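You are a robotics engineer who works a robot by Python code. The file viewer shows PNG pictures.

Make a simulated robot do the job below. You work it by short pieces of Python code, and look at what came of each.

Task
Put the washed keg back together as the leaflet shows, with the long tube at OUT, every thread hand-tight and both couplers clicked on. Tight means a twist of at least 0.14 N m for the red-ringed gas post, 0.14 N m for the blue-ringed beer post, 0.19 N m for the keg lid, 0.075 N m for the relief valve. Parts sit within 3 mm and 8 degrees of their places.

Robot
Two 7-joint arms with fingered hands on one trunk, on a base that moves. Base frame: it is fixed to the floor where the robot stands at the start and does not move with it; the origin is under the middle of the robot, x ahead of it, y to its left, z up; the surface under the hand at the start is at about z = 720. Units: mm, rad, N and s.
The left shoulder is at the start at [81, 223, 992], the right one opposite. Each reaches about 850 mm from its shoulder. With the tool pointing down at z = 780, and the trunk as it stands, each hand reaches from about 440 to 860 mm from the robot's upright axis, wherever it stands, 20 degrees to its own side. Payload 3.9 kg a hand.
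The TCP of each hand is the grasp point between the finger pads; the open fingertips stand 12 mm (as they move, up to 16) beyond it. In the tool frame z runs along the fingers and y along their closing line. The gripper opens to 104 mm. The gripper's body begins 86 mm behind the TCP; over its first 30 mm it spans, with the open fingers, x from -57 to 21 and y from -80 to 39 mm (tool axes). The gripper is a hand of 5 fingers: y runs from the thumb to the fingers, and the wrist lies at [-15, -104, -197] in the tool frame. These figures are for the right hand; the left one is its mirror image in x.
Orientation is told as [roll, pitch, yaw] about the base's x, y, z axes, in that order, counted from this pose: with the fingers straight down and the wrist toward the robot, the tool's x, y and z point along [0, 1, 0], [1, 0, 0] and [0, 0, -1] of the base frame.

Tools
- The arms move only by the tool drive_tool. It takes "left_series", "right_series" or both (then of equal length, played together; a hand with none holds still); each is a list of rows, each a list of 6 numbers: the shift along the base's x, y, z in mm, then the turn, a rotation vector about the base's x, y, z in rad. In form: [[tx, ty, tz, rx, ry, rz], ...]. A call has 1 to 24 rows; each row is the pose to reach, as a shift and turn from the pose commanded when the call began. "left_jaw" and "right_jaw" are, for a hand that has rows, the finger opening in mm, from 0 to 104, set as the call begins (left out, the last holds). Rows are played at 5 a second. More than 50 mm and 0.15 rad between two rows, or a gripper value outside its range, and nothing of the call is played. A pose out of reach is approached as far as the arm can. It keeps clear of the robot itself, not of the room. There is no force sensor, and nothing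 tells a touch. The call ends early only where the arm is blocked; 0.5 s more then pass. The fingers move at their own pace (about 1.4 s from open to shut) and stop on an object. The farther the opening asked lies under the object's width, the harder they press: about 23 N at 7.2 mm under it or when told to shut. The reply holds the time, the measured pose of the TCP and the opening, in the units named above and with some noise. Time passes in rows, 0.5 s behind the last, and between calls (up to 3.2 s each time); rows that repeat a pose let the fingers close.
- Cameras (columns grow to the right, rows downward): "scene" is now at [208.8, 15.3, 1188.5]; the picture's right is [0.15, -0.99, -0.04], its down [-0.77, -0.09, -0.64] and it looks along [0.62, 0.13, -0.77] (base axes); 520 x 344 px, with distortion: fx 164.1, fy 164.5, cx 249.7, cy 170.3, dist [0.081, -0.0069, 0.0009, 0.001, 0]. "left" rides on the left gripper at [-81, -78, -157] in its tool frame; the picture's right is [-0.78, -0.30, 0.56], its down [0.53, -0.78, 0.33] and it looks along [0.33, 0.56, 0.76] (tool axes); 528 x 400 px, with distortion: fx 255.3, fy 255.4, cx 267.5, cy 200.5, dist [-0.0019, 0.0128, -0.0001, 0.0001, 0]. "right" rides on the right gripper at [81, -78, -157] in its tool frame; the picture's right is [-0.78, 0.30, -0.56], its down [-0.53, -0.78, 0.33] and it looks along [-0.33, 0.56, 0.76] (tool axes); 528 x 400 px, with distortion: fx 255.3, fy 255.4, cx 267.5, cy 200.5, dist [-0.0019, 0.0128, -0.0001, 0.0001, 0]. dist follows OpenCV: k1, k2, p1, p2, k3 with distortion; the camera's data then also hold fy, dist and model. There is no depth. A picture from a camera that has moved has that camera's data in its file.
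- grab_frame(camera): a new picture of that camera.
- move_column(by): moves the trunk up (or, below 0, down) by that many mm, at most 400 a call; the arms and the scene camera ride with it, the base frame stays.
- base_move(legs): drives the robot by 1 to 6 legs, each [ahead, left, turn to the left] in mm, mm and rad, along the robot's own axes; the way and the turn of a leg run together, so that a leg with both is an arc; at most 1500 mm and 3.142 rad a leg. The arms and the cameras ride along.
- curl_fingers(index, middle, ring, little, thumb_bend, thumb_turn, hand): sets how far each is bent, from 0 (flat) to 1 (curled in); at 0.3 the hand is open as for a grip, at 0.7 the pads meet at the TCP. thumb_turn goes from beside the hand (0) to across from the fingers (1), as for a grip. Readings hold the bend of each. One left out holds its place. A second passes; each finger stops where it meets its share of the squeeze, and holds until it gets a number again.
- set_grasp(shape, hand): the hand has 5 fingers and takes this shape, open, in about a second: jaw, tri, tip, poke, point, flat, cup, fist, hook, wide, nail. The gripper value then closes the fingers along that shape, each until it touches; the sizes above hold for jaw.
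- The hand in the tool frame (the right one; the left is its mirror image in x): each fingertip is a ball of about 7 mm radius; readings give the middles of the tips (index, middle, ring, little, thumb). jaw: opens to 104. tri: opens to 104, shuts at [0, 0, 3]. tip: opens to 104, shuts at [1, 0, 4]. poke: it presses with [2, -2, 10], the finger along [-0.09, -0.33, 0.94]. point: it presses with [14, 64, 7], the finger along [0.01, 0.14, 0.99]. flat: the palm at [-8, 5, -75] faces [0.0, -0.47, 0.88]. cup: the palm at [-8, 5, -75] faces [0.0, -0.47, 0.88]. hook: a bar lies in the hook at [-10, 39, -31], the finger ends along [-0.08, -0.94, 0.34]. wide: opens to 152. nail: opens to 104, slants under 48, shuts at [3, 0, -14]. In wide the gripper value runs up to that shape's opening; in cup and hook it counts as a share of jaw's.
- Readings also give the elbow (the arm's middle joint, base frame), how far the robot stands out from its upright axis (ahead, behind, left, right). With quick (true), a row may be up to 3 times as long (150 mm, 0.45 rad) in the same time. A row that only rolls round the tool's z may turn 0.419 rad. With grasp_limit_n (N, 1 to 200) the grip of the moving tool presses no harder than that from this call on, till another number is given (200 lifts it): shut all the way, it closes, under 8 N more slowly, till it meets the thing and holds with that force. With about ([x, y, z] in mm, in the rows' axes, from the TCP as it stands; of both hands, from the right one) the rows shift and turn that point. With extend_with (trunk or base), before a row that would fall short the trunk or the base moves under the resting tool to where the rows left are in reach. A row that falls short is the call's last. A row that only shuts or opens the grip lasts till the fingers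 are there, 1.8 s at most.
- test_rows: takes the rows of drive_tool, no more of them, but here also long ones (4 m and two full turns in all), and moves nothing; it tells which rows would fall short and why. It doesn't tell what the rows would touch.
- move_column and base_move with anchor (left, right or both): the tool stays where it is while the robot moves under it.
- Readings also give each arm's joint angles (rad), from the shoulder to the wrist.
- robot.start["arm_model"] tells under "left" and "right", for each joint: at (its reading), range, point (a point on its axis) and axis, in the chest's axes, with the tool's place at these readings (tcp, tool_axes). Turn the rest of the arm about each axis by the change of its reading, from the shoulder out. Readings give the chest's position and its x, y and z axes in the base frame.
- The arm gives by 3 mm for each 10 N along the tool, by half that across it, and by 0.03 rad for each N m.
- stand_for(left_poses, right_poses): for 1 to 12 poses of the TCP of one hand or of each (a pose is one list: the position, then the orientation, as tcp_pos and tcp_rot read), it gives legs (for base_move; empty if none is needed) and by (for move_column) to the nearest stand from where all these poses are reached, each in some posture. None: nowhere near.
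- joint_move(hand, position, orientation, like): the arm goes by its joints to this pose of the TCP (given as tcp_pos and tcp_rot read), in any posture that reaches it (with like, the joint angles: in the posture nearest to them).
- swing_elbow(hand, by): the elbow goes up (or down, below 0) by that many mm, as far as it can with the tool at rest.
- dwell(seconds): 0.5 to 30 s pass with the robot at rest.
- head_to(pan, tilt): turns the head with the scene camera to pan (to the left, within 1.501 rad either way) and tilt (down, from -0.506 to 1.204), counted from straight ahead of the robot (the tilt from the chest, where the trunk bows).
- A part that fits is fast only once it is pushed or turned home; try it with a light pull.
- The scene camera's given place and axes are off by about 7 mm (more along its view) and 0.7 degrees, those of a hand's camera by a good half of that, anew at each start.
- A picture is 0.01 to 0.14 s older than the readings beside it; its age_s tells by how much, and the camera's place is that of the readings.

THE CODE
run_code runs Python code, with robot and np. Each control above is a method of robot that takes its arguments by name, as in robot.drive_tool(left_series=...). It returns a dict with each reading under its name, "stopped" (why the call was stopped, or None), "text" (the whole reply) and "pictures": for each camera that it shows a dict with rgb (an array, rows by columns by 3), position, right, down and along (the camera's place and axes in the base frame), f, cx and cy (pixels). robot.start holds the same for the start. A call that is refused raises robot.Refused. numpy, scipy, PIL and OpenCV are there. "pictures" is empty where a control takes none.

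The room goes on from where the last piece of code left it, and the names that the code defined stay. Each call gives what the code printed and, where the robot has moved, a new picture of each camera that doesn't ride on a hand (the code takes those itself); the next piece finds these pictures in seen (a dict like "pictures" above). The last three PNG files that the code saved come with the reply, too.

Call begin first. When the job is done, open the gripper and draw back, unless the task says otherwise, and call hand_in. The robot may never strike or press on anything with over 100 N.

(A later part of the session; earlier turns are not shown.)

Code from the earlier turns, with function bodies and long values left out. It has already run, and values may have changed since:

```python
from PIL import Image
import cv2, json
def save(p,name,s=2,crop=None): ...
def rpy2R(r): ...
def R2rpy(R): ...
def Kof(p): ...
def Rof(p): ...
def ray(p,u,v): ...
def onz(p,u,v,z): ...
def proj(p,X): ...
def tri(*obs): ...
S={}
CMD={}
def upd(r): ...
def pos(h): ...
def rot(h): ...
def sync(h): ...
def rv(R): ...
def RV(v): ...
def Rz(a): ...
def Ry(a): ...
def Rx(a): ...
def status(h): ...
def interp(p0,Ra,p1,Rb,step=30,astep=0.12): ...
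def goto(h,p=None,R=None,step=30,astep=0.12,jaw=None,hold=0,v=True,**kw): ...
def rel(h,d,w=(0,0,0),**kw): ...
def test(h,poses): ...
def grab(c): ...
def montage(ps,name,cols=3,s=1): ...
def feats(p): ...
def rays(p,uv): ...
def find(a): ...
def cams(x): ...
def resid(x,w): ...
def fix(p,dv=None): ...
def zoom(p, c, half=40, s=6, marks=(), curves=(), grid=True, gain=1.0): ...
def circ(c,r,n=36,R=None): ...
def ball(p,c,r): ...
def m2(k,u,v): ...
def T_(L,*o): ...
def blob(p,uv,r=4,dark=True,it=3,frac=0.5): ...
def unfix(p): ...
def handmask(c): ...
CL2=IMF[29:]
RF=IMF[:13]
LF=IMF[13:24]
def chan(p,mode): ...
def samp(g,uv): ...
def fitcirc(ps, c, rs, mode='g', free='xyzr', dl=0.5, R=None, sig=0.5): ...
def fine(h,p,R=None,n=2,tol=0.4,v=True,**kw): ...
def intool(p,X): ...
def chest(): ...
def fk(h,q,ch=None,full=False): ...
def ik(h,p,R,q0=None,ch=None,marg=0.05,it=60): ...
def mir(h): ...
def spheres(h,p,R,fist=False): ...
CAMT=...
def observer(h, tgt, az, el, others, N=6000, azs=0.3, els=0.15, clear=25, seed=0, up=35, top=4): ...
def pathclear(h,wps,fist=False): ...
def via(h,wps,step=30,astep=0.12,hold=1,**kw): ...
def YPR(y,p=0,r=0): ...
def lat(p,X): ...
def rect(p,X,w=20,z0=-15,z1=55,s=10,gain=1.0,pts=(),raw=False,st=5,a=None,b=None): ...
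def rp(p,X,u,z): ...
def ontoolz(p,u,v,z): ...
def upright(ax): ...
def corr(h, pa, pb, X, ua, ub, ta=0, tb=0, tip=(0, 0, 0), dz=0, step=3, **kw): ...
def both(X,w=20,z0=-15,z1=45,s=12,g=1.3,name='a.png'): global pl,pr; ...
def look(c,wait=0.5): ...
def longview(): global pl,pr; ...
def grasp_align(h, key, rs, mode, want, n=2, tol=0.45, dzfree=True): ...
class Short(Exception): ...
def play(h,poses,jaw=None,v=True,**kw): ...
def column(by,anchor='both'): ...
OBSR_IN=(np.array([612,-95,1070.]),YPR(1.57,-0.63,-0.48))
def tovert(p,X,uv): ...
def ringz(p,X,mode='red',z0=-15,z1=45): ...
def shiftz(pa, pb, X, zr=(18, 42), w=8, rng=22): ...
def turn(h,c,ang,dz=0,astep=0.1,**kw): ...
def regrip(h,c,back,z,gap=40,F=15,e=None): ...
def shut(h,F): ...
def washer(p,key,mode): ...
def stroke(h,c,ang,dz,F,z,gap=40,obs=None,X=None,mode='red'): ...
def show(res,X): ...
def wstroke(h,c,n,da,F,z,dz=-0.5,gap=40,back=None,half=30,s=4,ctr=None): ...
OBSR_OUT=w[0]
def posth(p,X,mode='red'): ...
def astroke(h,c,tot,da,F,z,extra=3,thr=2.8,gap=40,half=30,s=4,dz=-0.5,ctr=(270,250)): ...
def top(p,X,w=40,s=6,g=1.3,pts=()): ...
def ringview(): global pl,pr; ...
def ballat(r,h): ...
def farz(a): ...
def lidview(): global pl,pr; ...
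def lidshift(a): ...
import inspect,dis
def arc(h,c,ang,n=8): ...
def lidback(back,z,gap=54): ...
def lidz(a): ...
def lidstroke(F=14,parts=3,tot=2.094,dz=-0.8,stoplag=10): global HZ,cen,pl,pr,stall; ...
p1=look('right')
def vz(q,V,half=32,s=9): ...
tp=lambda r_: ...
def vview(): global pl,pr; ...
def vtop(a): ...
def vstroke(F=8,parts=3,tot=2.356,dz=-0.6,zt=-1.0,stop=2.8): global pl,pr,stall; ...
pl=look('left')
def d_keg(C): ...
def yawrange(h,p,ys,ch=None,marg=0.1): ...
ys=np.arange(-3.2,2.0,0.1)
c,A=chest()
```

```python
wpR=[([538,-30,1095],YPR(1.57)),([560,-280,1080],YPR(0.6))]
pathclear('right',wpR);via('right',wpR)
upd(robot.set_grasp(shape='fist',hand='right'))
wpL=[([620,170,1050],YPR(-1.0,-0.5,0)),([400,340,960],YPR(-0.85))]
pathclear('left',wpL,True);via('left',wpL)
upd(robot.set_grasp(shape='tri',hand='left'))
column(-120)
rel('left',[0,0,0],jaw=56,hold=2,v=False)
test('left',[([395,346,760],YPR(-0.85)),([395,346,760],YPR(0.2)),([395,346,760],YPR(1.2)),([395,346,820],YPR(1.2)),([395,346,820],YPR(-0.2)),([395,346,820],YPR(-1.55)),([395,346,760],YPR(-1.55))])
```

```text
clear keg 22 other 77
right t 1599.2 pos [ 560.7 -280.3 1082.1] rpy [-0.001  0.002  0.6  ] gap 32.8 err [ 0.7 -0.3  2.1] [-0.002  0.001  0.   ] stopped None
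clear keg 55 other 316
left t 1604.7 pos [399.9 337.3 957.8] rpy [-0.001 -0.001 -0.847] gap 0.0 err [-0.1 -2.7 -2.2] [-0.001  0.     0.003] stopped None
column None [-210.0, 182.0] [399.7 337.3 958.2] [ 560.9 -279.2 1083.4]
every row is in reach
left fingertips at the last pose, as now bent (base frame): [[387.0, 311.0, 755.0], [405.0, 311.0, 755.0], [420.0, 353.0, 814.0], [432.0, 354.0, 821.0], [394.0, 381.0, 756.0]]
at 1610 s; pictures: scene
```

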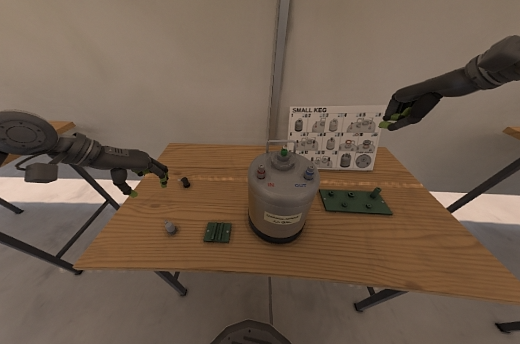

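```python
G=[]
for p,y in (([395,346,815],0.5),([395,346,815],-0.85)):
    goto('left',p,YPR(y),hold=1,v=False);G.append(look('left'))
c,rr,sc=fitcirc(G,[396,345,763],[(11,-1)],'g',free='xyzr');print(c,rr,sc)
c2,rr2,sc=fitcirc(G,[396,345,763],[(11.5,1)],'sat',free='xyzr');print(c2,rr2,sc)
montage([zoom(q,proj(q,c),45,7,curves=[proj(q,circ(c,rr[0],24))],gain=1.3) for q in G]+[top(q,c,45,7,1.3) for q in G],'a.png',2)
```

```text
[394.772 345.447 765.736] [10.995] 0.660748464827625
[392.381 344.469 766.333] [12.492] 1.128262844972113
at 1616 s; pictures: scene, a.png
```

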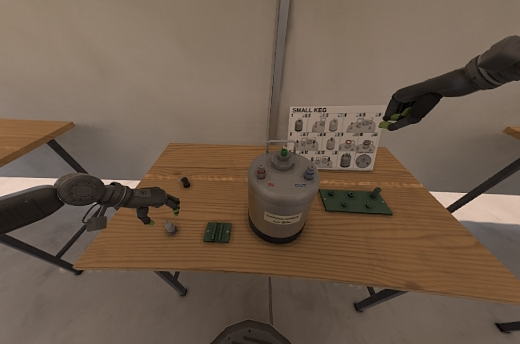

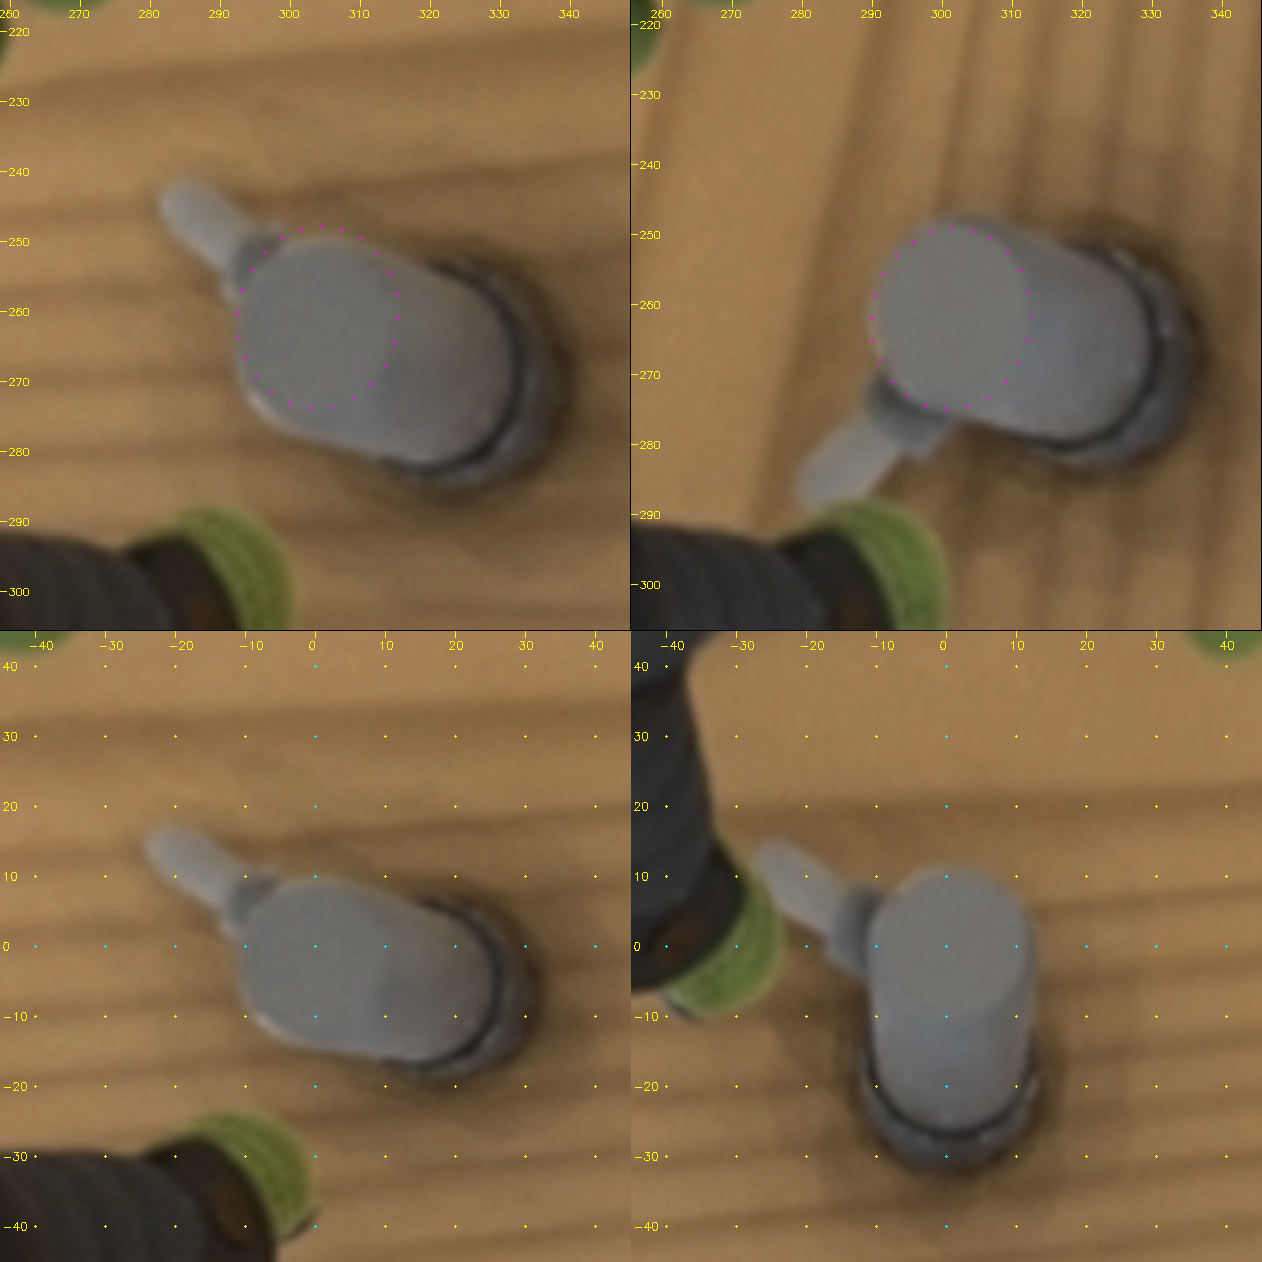

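```python
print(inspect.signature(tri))
def tri2(ps,uvs):
    A=np.zeros((3,3));b=np.zeros(3)
    for p,(u,v) in zip(ps,uvs):
        d=onz(p,u,v,700)-p['position'];d/=np.linalg.norm(d);P=np.eye(3)-np.outer(d,d);A+=P;b+=P@p['position']
    x=np.linalg.solve(A,b);return x,[(proj(p,x)-uv).round(1) for p,uv in zip(ps,uvs)]
T,res=tri2(G,[(303.5,263),(301.7,261)]);B,res2=tri2(G,[(284.5,244.5),(282.5,286)]);print(T,res,B,res2,np.arctan2(*(B-T)[[1,0]]),np.hypot(*(B-T)[:2]))
def cmodel(T,az,R=None):
    T=np.array(T,float);d=np.array([np.cos(az),np.sin(az),0]);n=np.array([-d[1],d[0],0]);z=np.array([0,0,1.])
    cs=[circ(T,11,24),circ(T-2*z,12.3,24),circ(T-43*z,14,24),circ(T-33*z,14,24)]
    cs+=[np.array([T-8*z+d*r+n*s*4 for r in (19,22,25,28,31) for s in(-1,1)])]
    return cs
def cview(q,T,az,half=42,s=7,g=1.3): return zoom(q,proj(q,T-[0,0,12]),half,s,curves=[proj(q,c_) for c_ in cmodel(T,az)],gain=g)
azg=np.arctan2(*(B-T)[[1,0]])
montage([cview(q,T,azg) for q in G+[CL2[6]]],'a.png',3)
```

```text
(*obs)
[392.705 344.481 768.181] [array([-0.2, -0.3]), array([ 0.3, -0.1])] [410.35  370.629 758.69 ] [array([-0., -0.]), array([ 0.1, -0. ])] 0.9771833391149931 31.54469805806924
at 1616 s; pictures: a.png
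```

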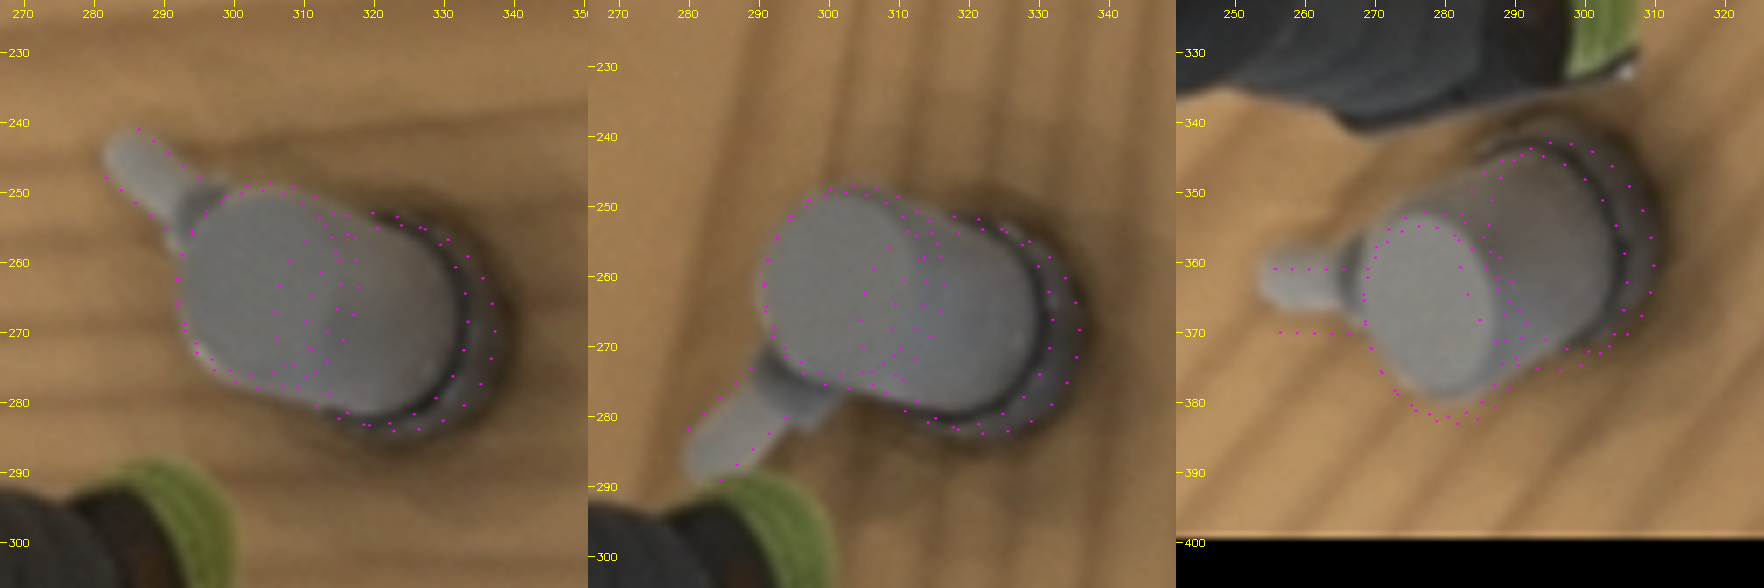

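```python
Tg=onz(G[1],301.7,261,765.5);print(Tg,onz(G[0],303.5,263,765.5))
Tg=(Tg+onz(G[0],303.5,263,765.5))/2
want=np.array([0,1.0,-7.]);Rg=YPR(-0.8)
rel('left',[0,0,0],jaw=48,v=False)
via('left',[(Tg-Rg@want+[0,0,35],Rg),(Tg-Rg@want+[0,0,12],Rg)],step=10)
q=look('left');print(intool(q,Tg),q['tips'][[0,1,4]].ravel())
montage([cview(q,Tg,0.99,50,8)],'a.png',1)
```

```text
[394.431 344.604 765.5  ] [392.793 345.626 765.5  ]
left t 1619.1 pos [392.3 345.1 769.3] rpy [ 0.002  0.005 -0.806] gap 47.4 err [-0.6 -0.7 -1.2] [ 0.005  0.002 -0.006] stopped None
[0.927 1.403 4.017] [ -8.8  31.8   4.3   8.6  31.    3.9  -0.5 -32.3   3.3]
at 1620 s; pictures: scene, a.png
```

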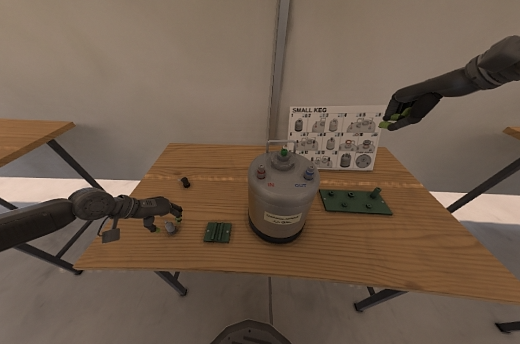

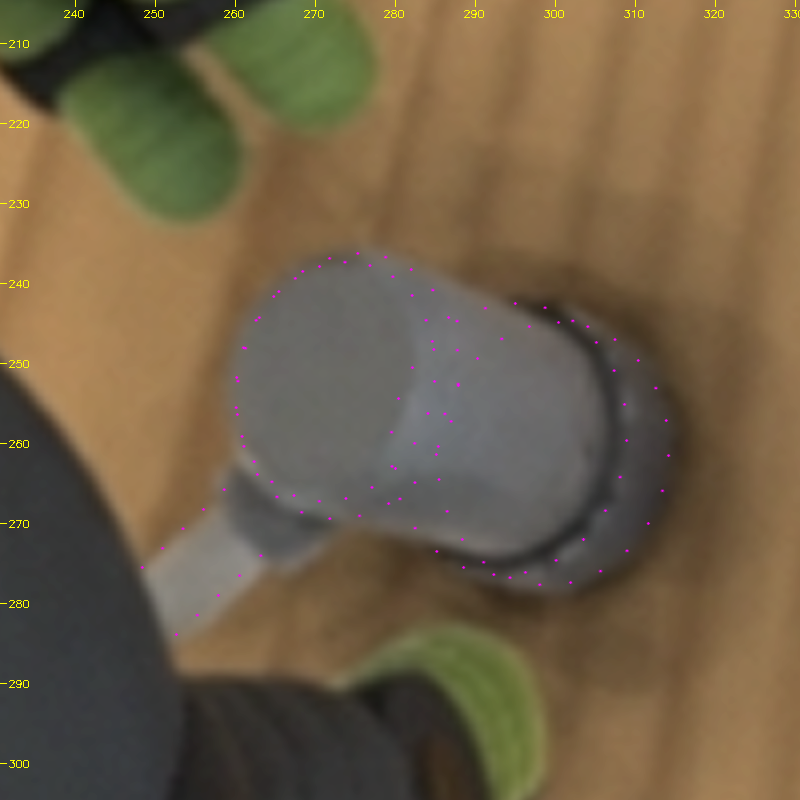

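```python
e=intool(q,Tg);rel('left',q['R']@(e-want)*[0.8,0.8,0.92],step=6,hold=1,v=False)
rel('left',[0,0,0],jaw=32,hold=2,v=False)
shut('left',10);g1=look('left');status('left');print(g1['tips'][[0,1,4]].ravel(),intool(g1,Tg))
zset=CMD['left'][0][2]
rel('left',[0,0,10],step=4,hold=1,v=False);g2=look('left')
montage([zoom(x,(275,252),50,7,gain=1.3) for x in (g1,g2)],'a.png',2)
```

```text
left t 1624.0 pos [391.2 345.1 760. ] rpy [ 0.002  0.005 -0.806] gap 15.8 err [-2.5 -1.1 -0.4] [ 0.005  0.002 -0.006] stopped None
[ -9.1  13.4   3.7   9.1  14.6   3.9   0.7 -17.    3.2] [ 0.437  1.622 -5.217]
at 1626 s; pictures: scene, a.png
```

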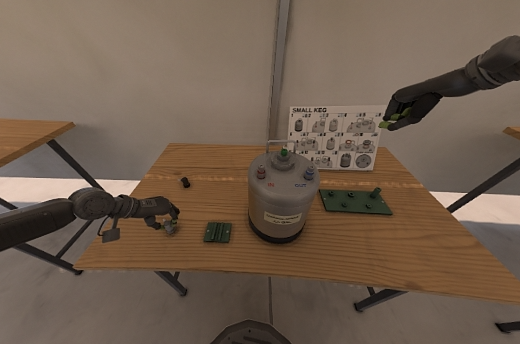

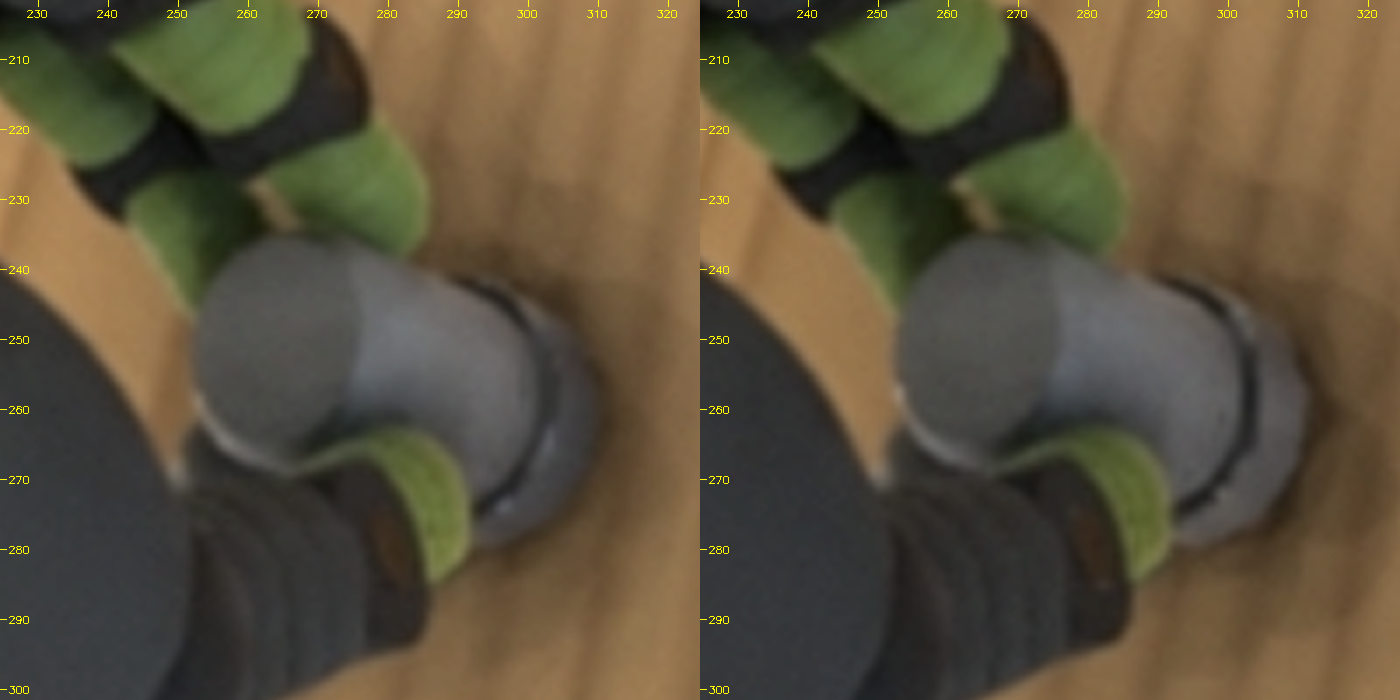

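```python
zg=g1['tcp'][2];print(zg)
turn('left',CMD['left'][0][:2],2.0,0,astep=0.12)
q=look('left');print(q['tcp'],S['left_elbow'])
rel('left',[0,0,zg-q['tcp'][2]+2],step=3,hold=1,v=False);g3=look('left');print(g3['tcp'])
rel('left',[0,0,-3],step=1,hold=1,v=False);g4=look('left');print(g4['tcp'],CMD['left'][0])
montage([zoom(x,(275,252),50,6,gain=1.3) for x in (q,g3,g4)],'a.png',3)
```

```text
760.2838608816992
left t 1629.3 pos [394.7 346.5 770.8] rpy [-0.001  0.004  1.195] gap 15.1 err [1.  0.3 0.4] [-0.004  0.001 -0.005] stopped None
[394.016 345.665 770.037] [179.3, 505.2, 1004.6]
[393.598 346.095 761.507]
[393.117 345.824 760.979] [393.662 346.153 759.611]
at 1633 s; pictures: scene, a.png
```

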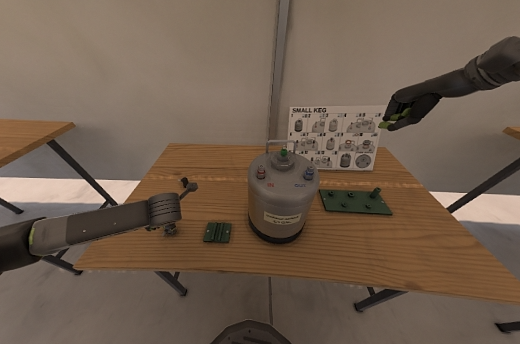

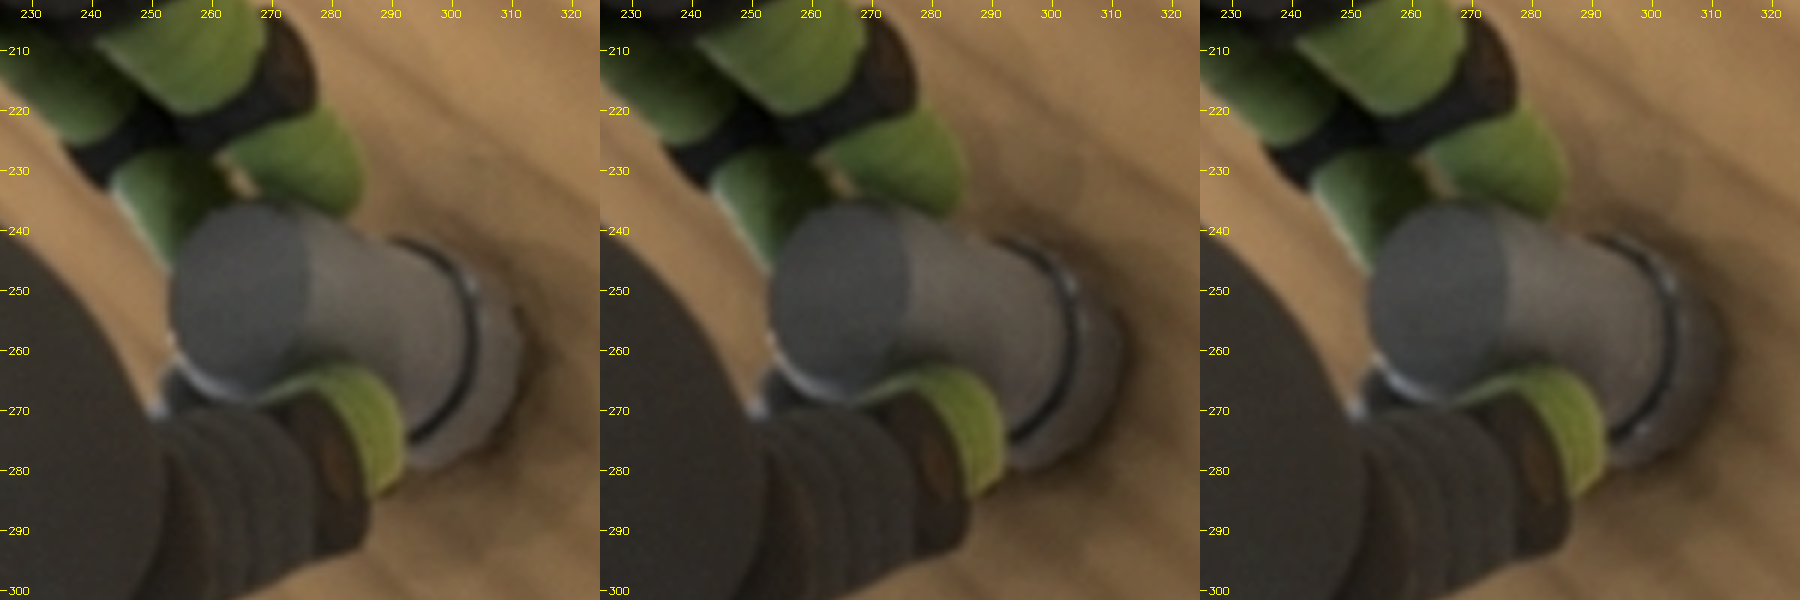

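```python
rel('left',[0,0,-1.5],step=1,hold=1,v=False);print(look('left')['tcp'])
rel('left',[0,0,0],jaw=26,hold=2,v=False);rel('left',[0,0,0],jaw=48,hold=2,v=False)
rel('left',[0,0,50],step=12,hold=1,v=False)
G=[]
for y in (0.0,-1.45):
    goto('left',[393.5,346,808],YPR(y),hold=1,v=False);G.append(look('left'))
Tg=np.array([393.6,346,767.0])
montage([cview(q,Tg,2.99,45,8) for q in G],'a.png',2);print(S['left_elbow'])
```

```text
[393.23  345.501 760.691]
[108.4, 536.5, 1060.1]
at 1645 s; pictures: scene, a.png
```

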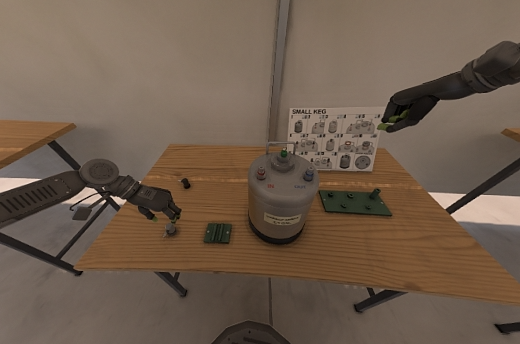

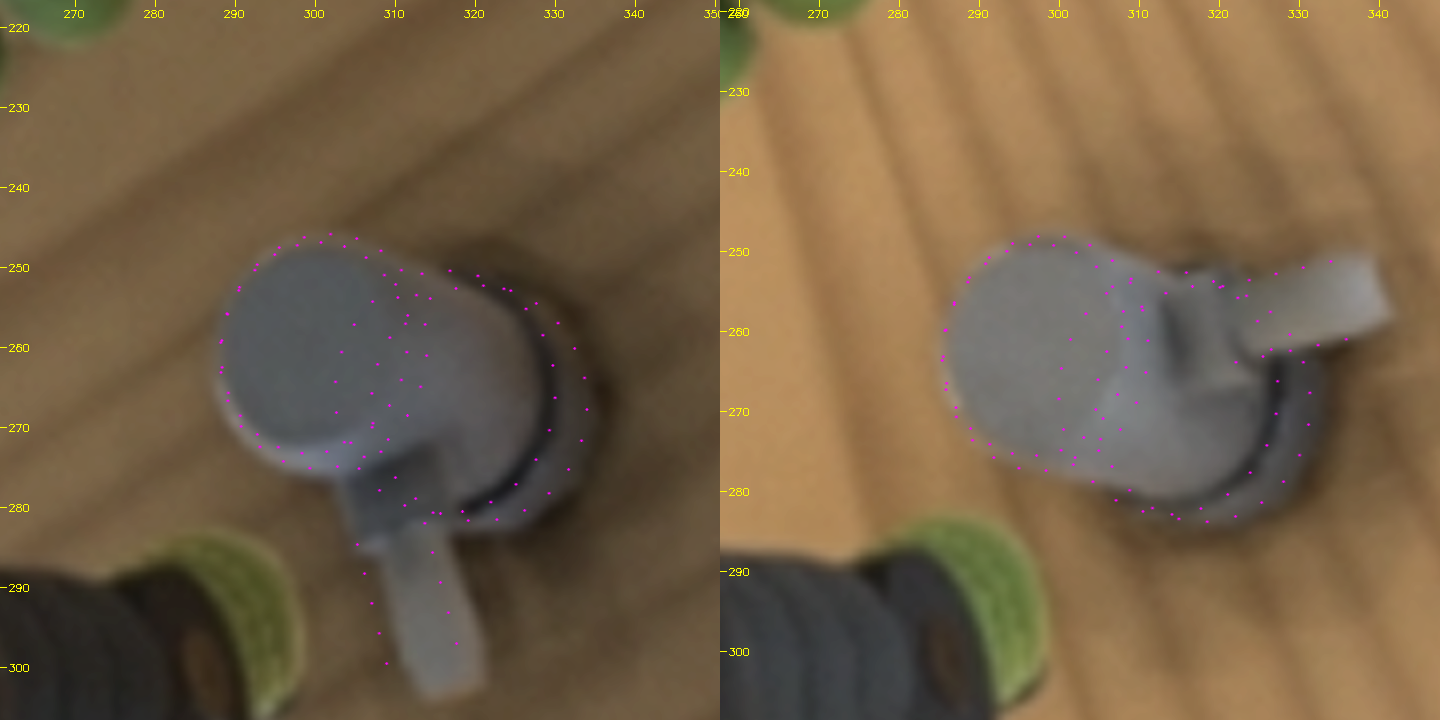

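```python
T,res=tri2(G,[(298.7,260),(297.5,262.5)]);B,res2=tri2(G,[(317,302),(340,254.5)]);azg=np.arctan2(*(B-T)[[1,0]])%(2*np.pi);print(T,res,B,res2,azg,np.hypot(*(B-T)[:2]))
def cmodel(T,az):
    T=np.array(T,float);d=np.array([np.cos(az),np.sin(az),0]);n=np.array([-d[1],d[0],0]);z=np.array([0,0,1.])
    cs=[circ(T,11,24),circ(T-46*z,14,24)]
    cs+=[np.array([T-10.5*z+d*r+n*s*3.7 for r in (19,22,25,28,31,34) for s in(-1,1)])]
    return cs
Tg=(onz(G[0],298.7,260,767)+onz(G[1],297.5,262.5,767))/2
want=np.array([0,0.8,-7.5]);Rg=YPR(-1.5)
via('left',[(Tg-Rg@want+[0,0,35],Rg),(Tg-Rg@want+[0,0,11],Rg)],step=10)
q=look('left');print(intool(q,Tg),q['tips'][[0,1,4]].ravel())
montage([cview(q,Tg,azg,50,8)],'a.png',1)
```

```text
[393.372 346.649 766.967] [array([0.2, 0.4]), array([-0.4,  0.1])] [359.586 350.133 755.646] [array([0.1, 0.2]), array([-0.2,  0.1])] 3.038838666281072 33.96569498448334
left t 1646.6 pos [393.4 347.7 769.1] rpy [-0.003  0.002 -1.497] gap 46.3 err [ 0.1  0.2 -1.4] [0.002 0.003 0.003] stopped None
[1.365 1.586 2.98 ] [ -8.   31.5   4.2   7.1  30.9   4.2  -0.2 -31.9   3.1]
at 1647 s; pictures: scene, a.png
```

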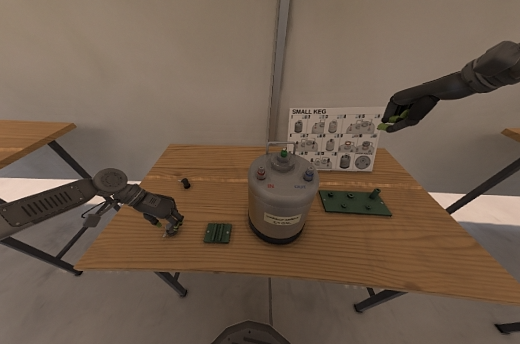

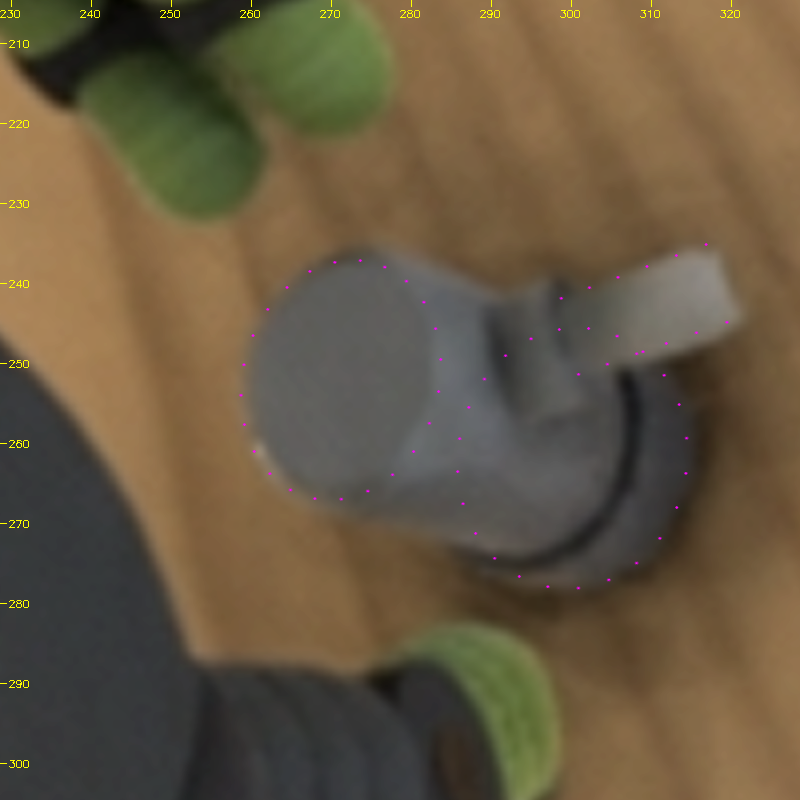

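```python
e=intool(q,Tg);rel('left',q['R']@(e-want)*[0.85,0.85,0.95],step=6,hold=1,v=False)
rel('left',[0,0,0],jaw=32,hold=2,v=False)
shut('left',14);g1=look('left');status('left');print(g1['tips'][[0,1,4]].ravel(),intool(g1,Tg))
rel('left',[0,0,30],step=6,hold=1,v=False);g2=look('left')
montage([cview(g1,Tg,azg,50,7),zoom(g2,proj(g1,Tg-[0,0,12]),50,7,gain=1.3)],'a.png',2)
```

```text
left t 1651.6 pos [394.6 345.7 760.3] rpy [-0.001  0.002 -1.499] gap 17.0 err [ 0.1 -1.2 -0.2] [0.002 0.001 0.001] stopped None
[ -8.5  15.1   3.7   8.2  14.    3.9  -0.8 -18.5   2.9] [-0.568 -0.31  -8.24 ]
at 1653 s; pictures: scene, a.png
```

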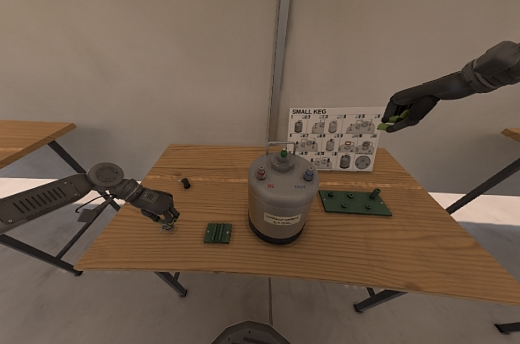

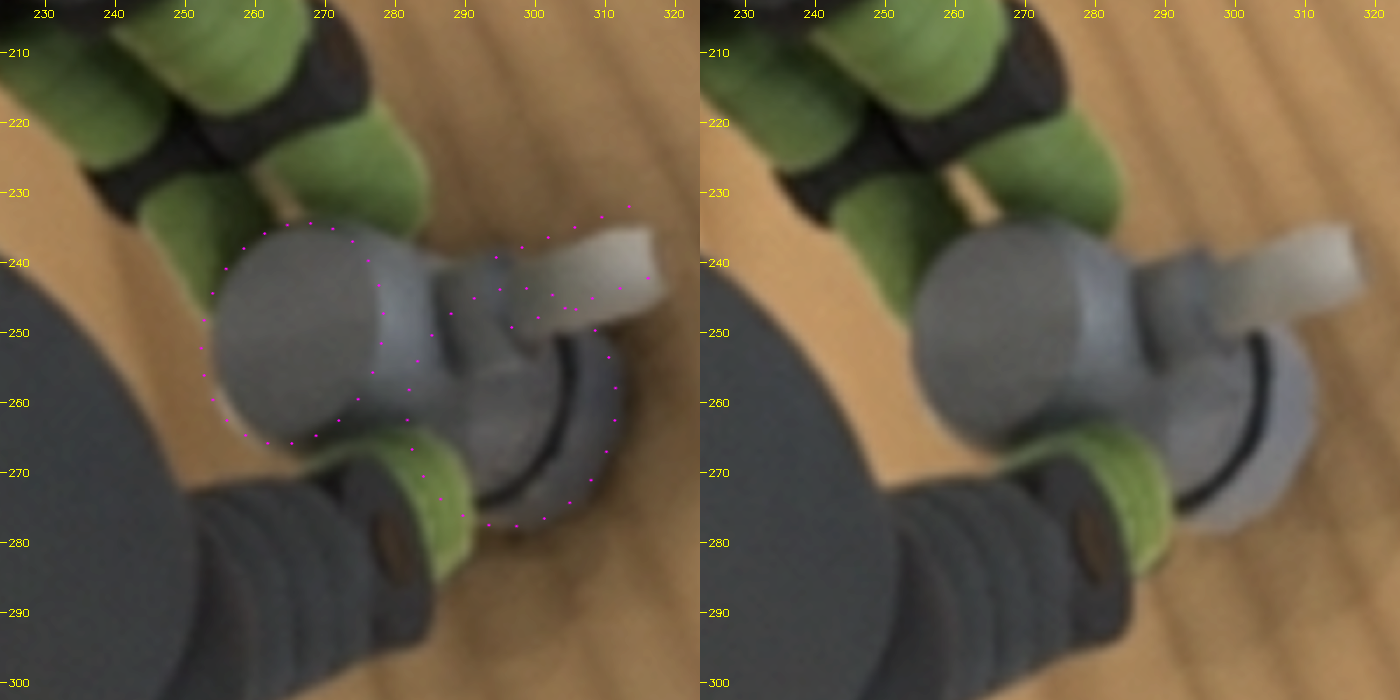

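```python
Ct=intool(g1,Tg)
via('left',[([400,320,950],YPR(-1.4)),([430,220,1085],YPR(-1.25))])
column(110)
PIN=np.array([472.2,29.1,1013.6]);Rk=YPR(-1.23)
for ob in (OBSR_IN,OBSR_OUT):
    C=np.array(ob[0])+ob[1]@CAMT['right'][0];print(C,np.arctan2(*(C-PIN)[[1,0]]))
obs=observer('right',PIN-[0,0,10],-1.85,0.22,[(PIN+[0,0,z],Rk) for z in (15,70)],clear=22,up=55)
```

```text
left t 1656.4 pos [ 430.3  219.  1084.5] rpy [-0.002  0.004 -1.25 ] gap 17.3 err [ 0.3 -1.  -0.5] [0.003 0.003 0.   ] stopped None
column None [-320.0, 72.0] [ 430.5  217.8 1083.3] [ 562.4 -280.7 1080.3]
[ 467.556 -217.918 1106.348] -1.5895937491853267
[ 481.538 -321.729 1048.017] -1.5441848714640263
[ 557.  -45. 1072.] [ 1.3  -1.14 -0.46] d 186 az -2.07 el 0.23 clear 24 elbow [ 226. -450. 1089.]
[ 543.  -51. 1065.] [ 0.74 -1.07  0.27] d 217 az -2.04 el 0.35 clear 25 elbow [ 182. -394.  976.]
[ 532.  -59. 1083.] [ 1.43 -1.16 -0.6 ] d 208 az -2.14 el 0.20 clear 28 elbow [ 198. -462. 1069.]
[ 546.  -48. 1079.] [ 1.41 -1.09 -0.23] d 232 az -1.87 el 0.30 clear 30 elbow [ 216. -394. 1006.]
at 1659 s; pictures: scene
```

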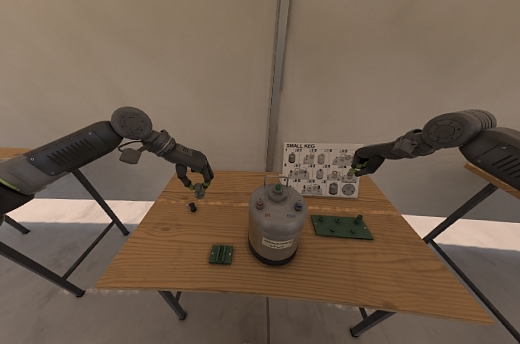

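```python
OB=(obs[0][0]+[0,-8,8],obs[0][1])
wpR=[([560,-180,1100],YPR(1.0,-0.7,-0.25)),OB]
pathclear('right',wpR,True);test('right',wpR)
via('right',wpR)
pr=look('right');X=PIN.copy()
wpL=[(PIN+[-10,70,72],Rk),(PIN+[0,0,38.5+17],Rk)]
pathclear('left',wpL)
montage([pr['rgb'],rect(pr,X,25,-40,60,6,1.3)],'a.png',2)
```

```text
clear keg 35 other 221
every row is in reach
right fingertips at the last pose, as now bent (base frame): [[515.0, -89.0, 1097.0], [525.0, -99.0, 1098.0], [532.0, -113.0, 1101.0], [540.0, -124.0, 1105.0], [530.0, -46.0, 1102.0]]
right t 1662.3 pos [ 555.9  -51.9 1079.7] rpy [-0.459 -1.142  1.302] gap 0.1 err [-1.   1.1 -0.4] [ 0.006 -0.001 -0.001] stopped None
clear keg 49 other 30
at 1663 s; pictures: scene, a.png
```

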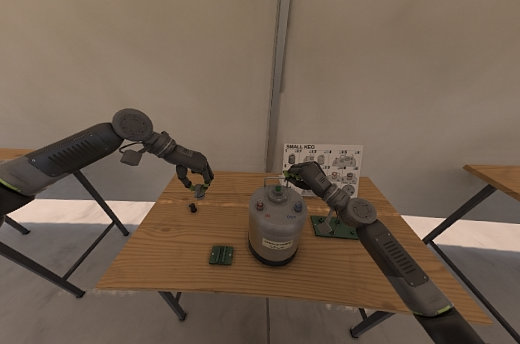

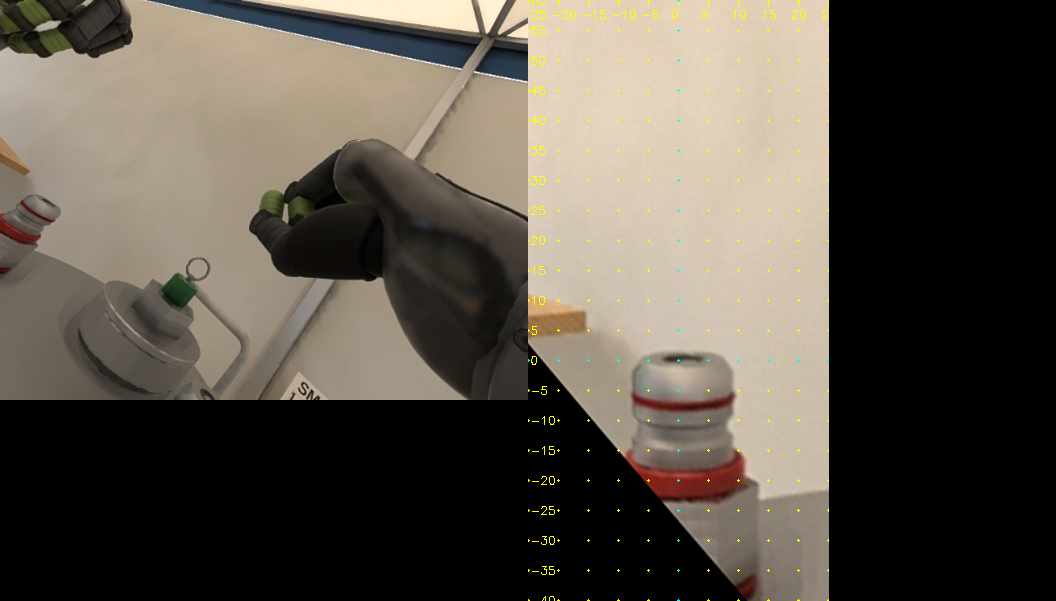

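```python
C=OB[0]+OB[1]@CAMT['right'][0];d=C-PIN;d[2]=0;d/=np.linalg.norm(d)
Cn=C+35*d;Rn=Rz(0.13)@OB[1];OB2=(Cn-Rn@CAMT['right'][0],Rn);print(OB2[0])
pathclear('right',[OB2],True);via('right',[OB2])
if pathclear('left',wpL)>18: via('left',wpL,step=15)
def cv_(z0=-25,z1=65,w=24,s=10):
    global pl,pr
    pl=look('left');pr=look('right',0)
    montage([rect(pl,X,w,z0-10,z1+10,s*(z1-z0)/(z1-z0+20),1.4),rect(pr,X,w+10,z0,z1,s,1.2)],'a.png',2);print(pl['tcp'],CMD['left'][0])
cv_();print(lat(pl,X),lat(pr,X))
Image.fromarray(np.hstack([pl['rgb'],pr['rgb']])).save('b.png')
```

```text
[ 528.341  -62.647 1080.117]
clear keg 39 other 225
right t 1663.8 pos [ 528.7  -61.6 1079.3] rpy [-0.459 -1.137  1.432] gap 0.1 err [ 0.4  1.  -0.8] [ 0.001  0.    -0.001] stopped None
clear keg 49 other 32
left t 1667.9 pos [ 470.3   30.8 1071.3] rpy [ 0.    -0.004 -1.231] gap 17.7 err [-1.9  1.7  2.2] [-0.004 -0.001 -0.001] stopped None
[ 471.284   30.928 1069.755] [ 472.2   29.1 1069.1]
[-0.409 -0.913  0.   ] [ 0.896 -0.444  0.   ]
at 1668 s; pictures: scene, a.png, b.png
```

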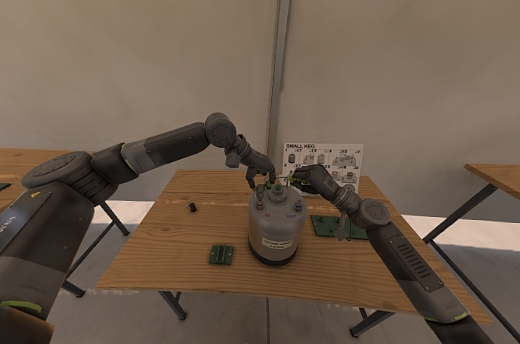

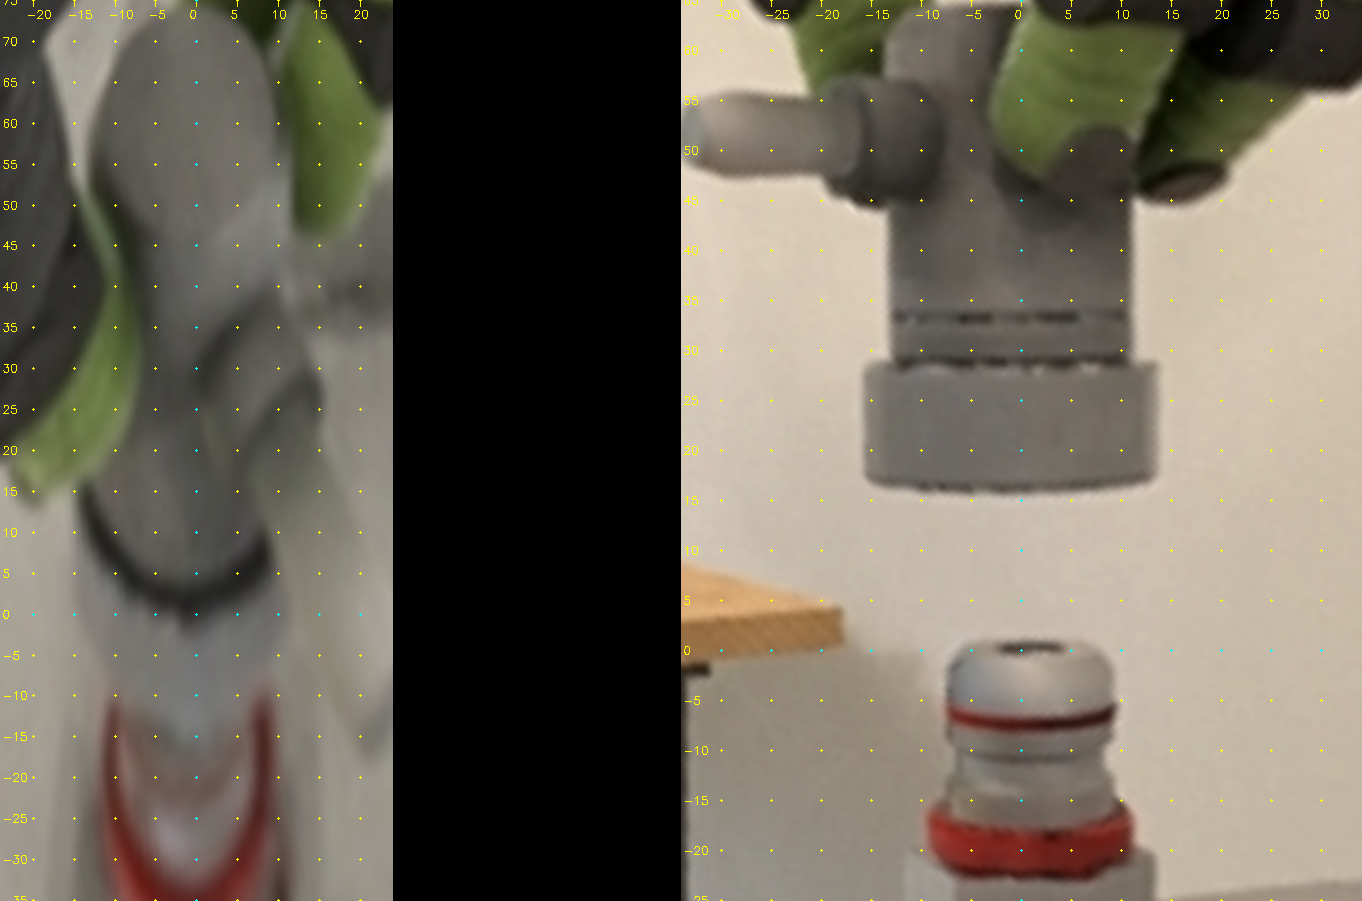

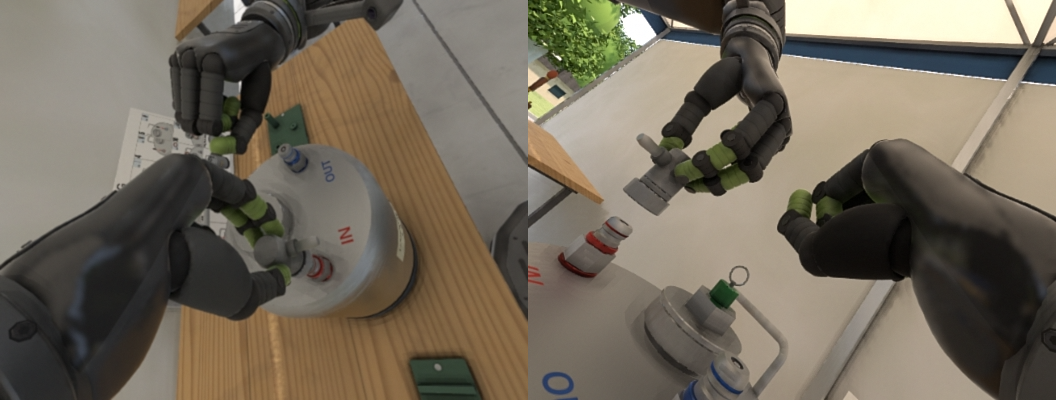

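```python
corr('left',pl,pr,X,-1.2,-1.9,0.015,-0.005,tip=(0,0,38.5),dz=-13,step=4)
cv_(-25,55,22,11)
Tc=pl['tcp']+pl['R']@np.array([-0.3,0,-8.0])
montage([cview(pl,Tc,3.255,45,7),cview(pr,Tc,3.255,60,5.25).astype(np.uint8)] if False else [cview(pl,Tc,3.255,45,7),cview(pr,Tc,3.255,63,5)],'b.png',2)
```

```text
shift [ 1.202 -1.854] turn [-0.011  0.011  0.   ]
left t 1669.8 pos [ 473.1   27.7 1056.5] rpy [-0.015 -0.008 -1.233] gap 17.7 err [-0.7  0.   0.4] [-0.001  0.    -0.003] stopped None
[ 474.131   29.325 1057.215] [ 473.835   27.686 1056.095]
at 1670 s; pictures: scene, a.png, b.png
```

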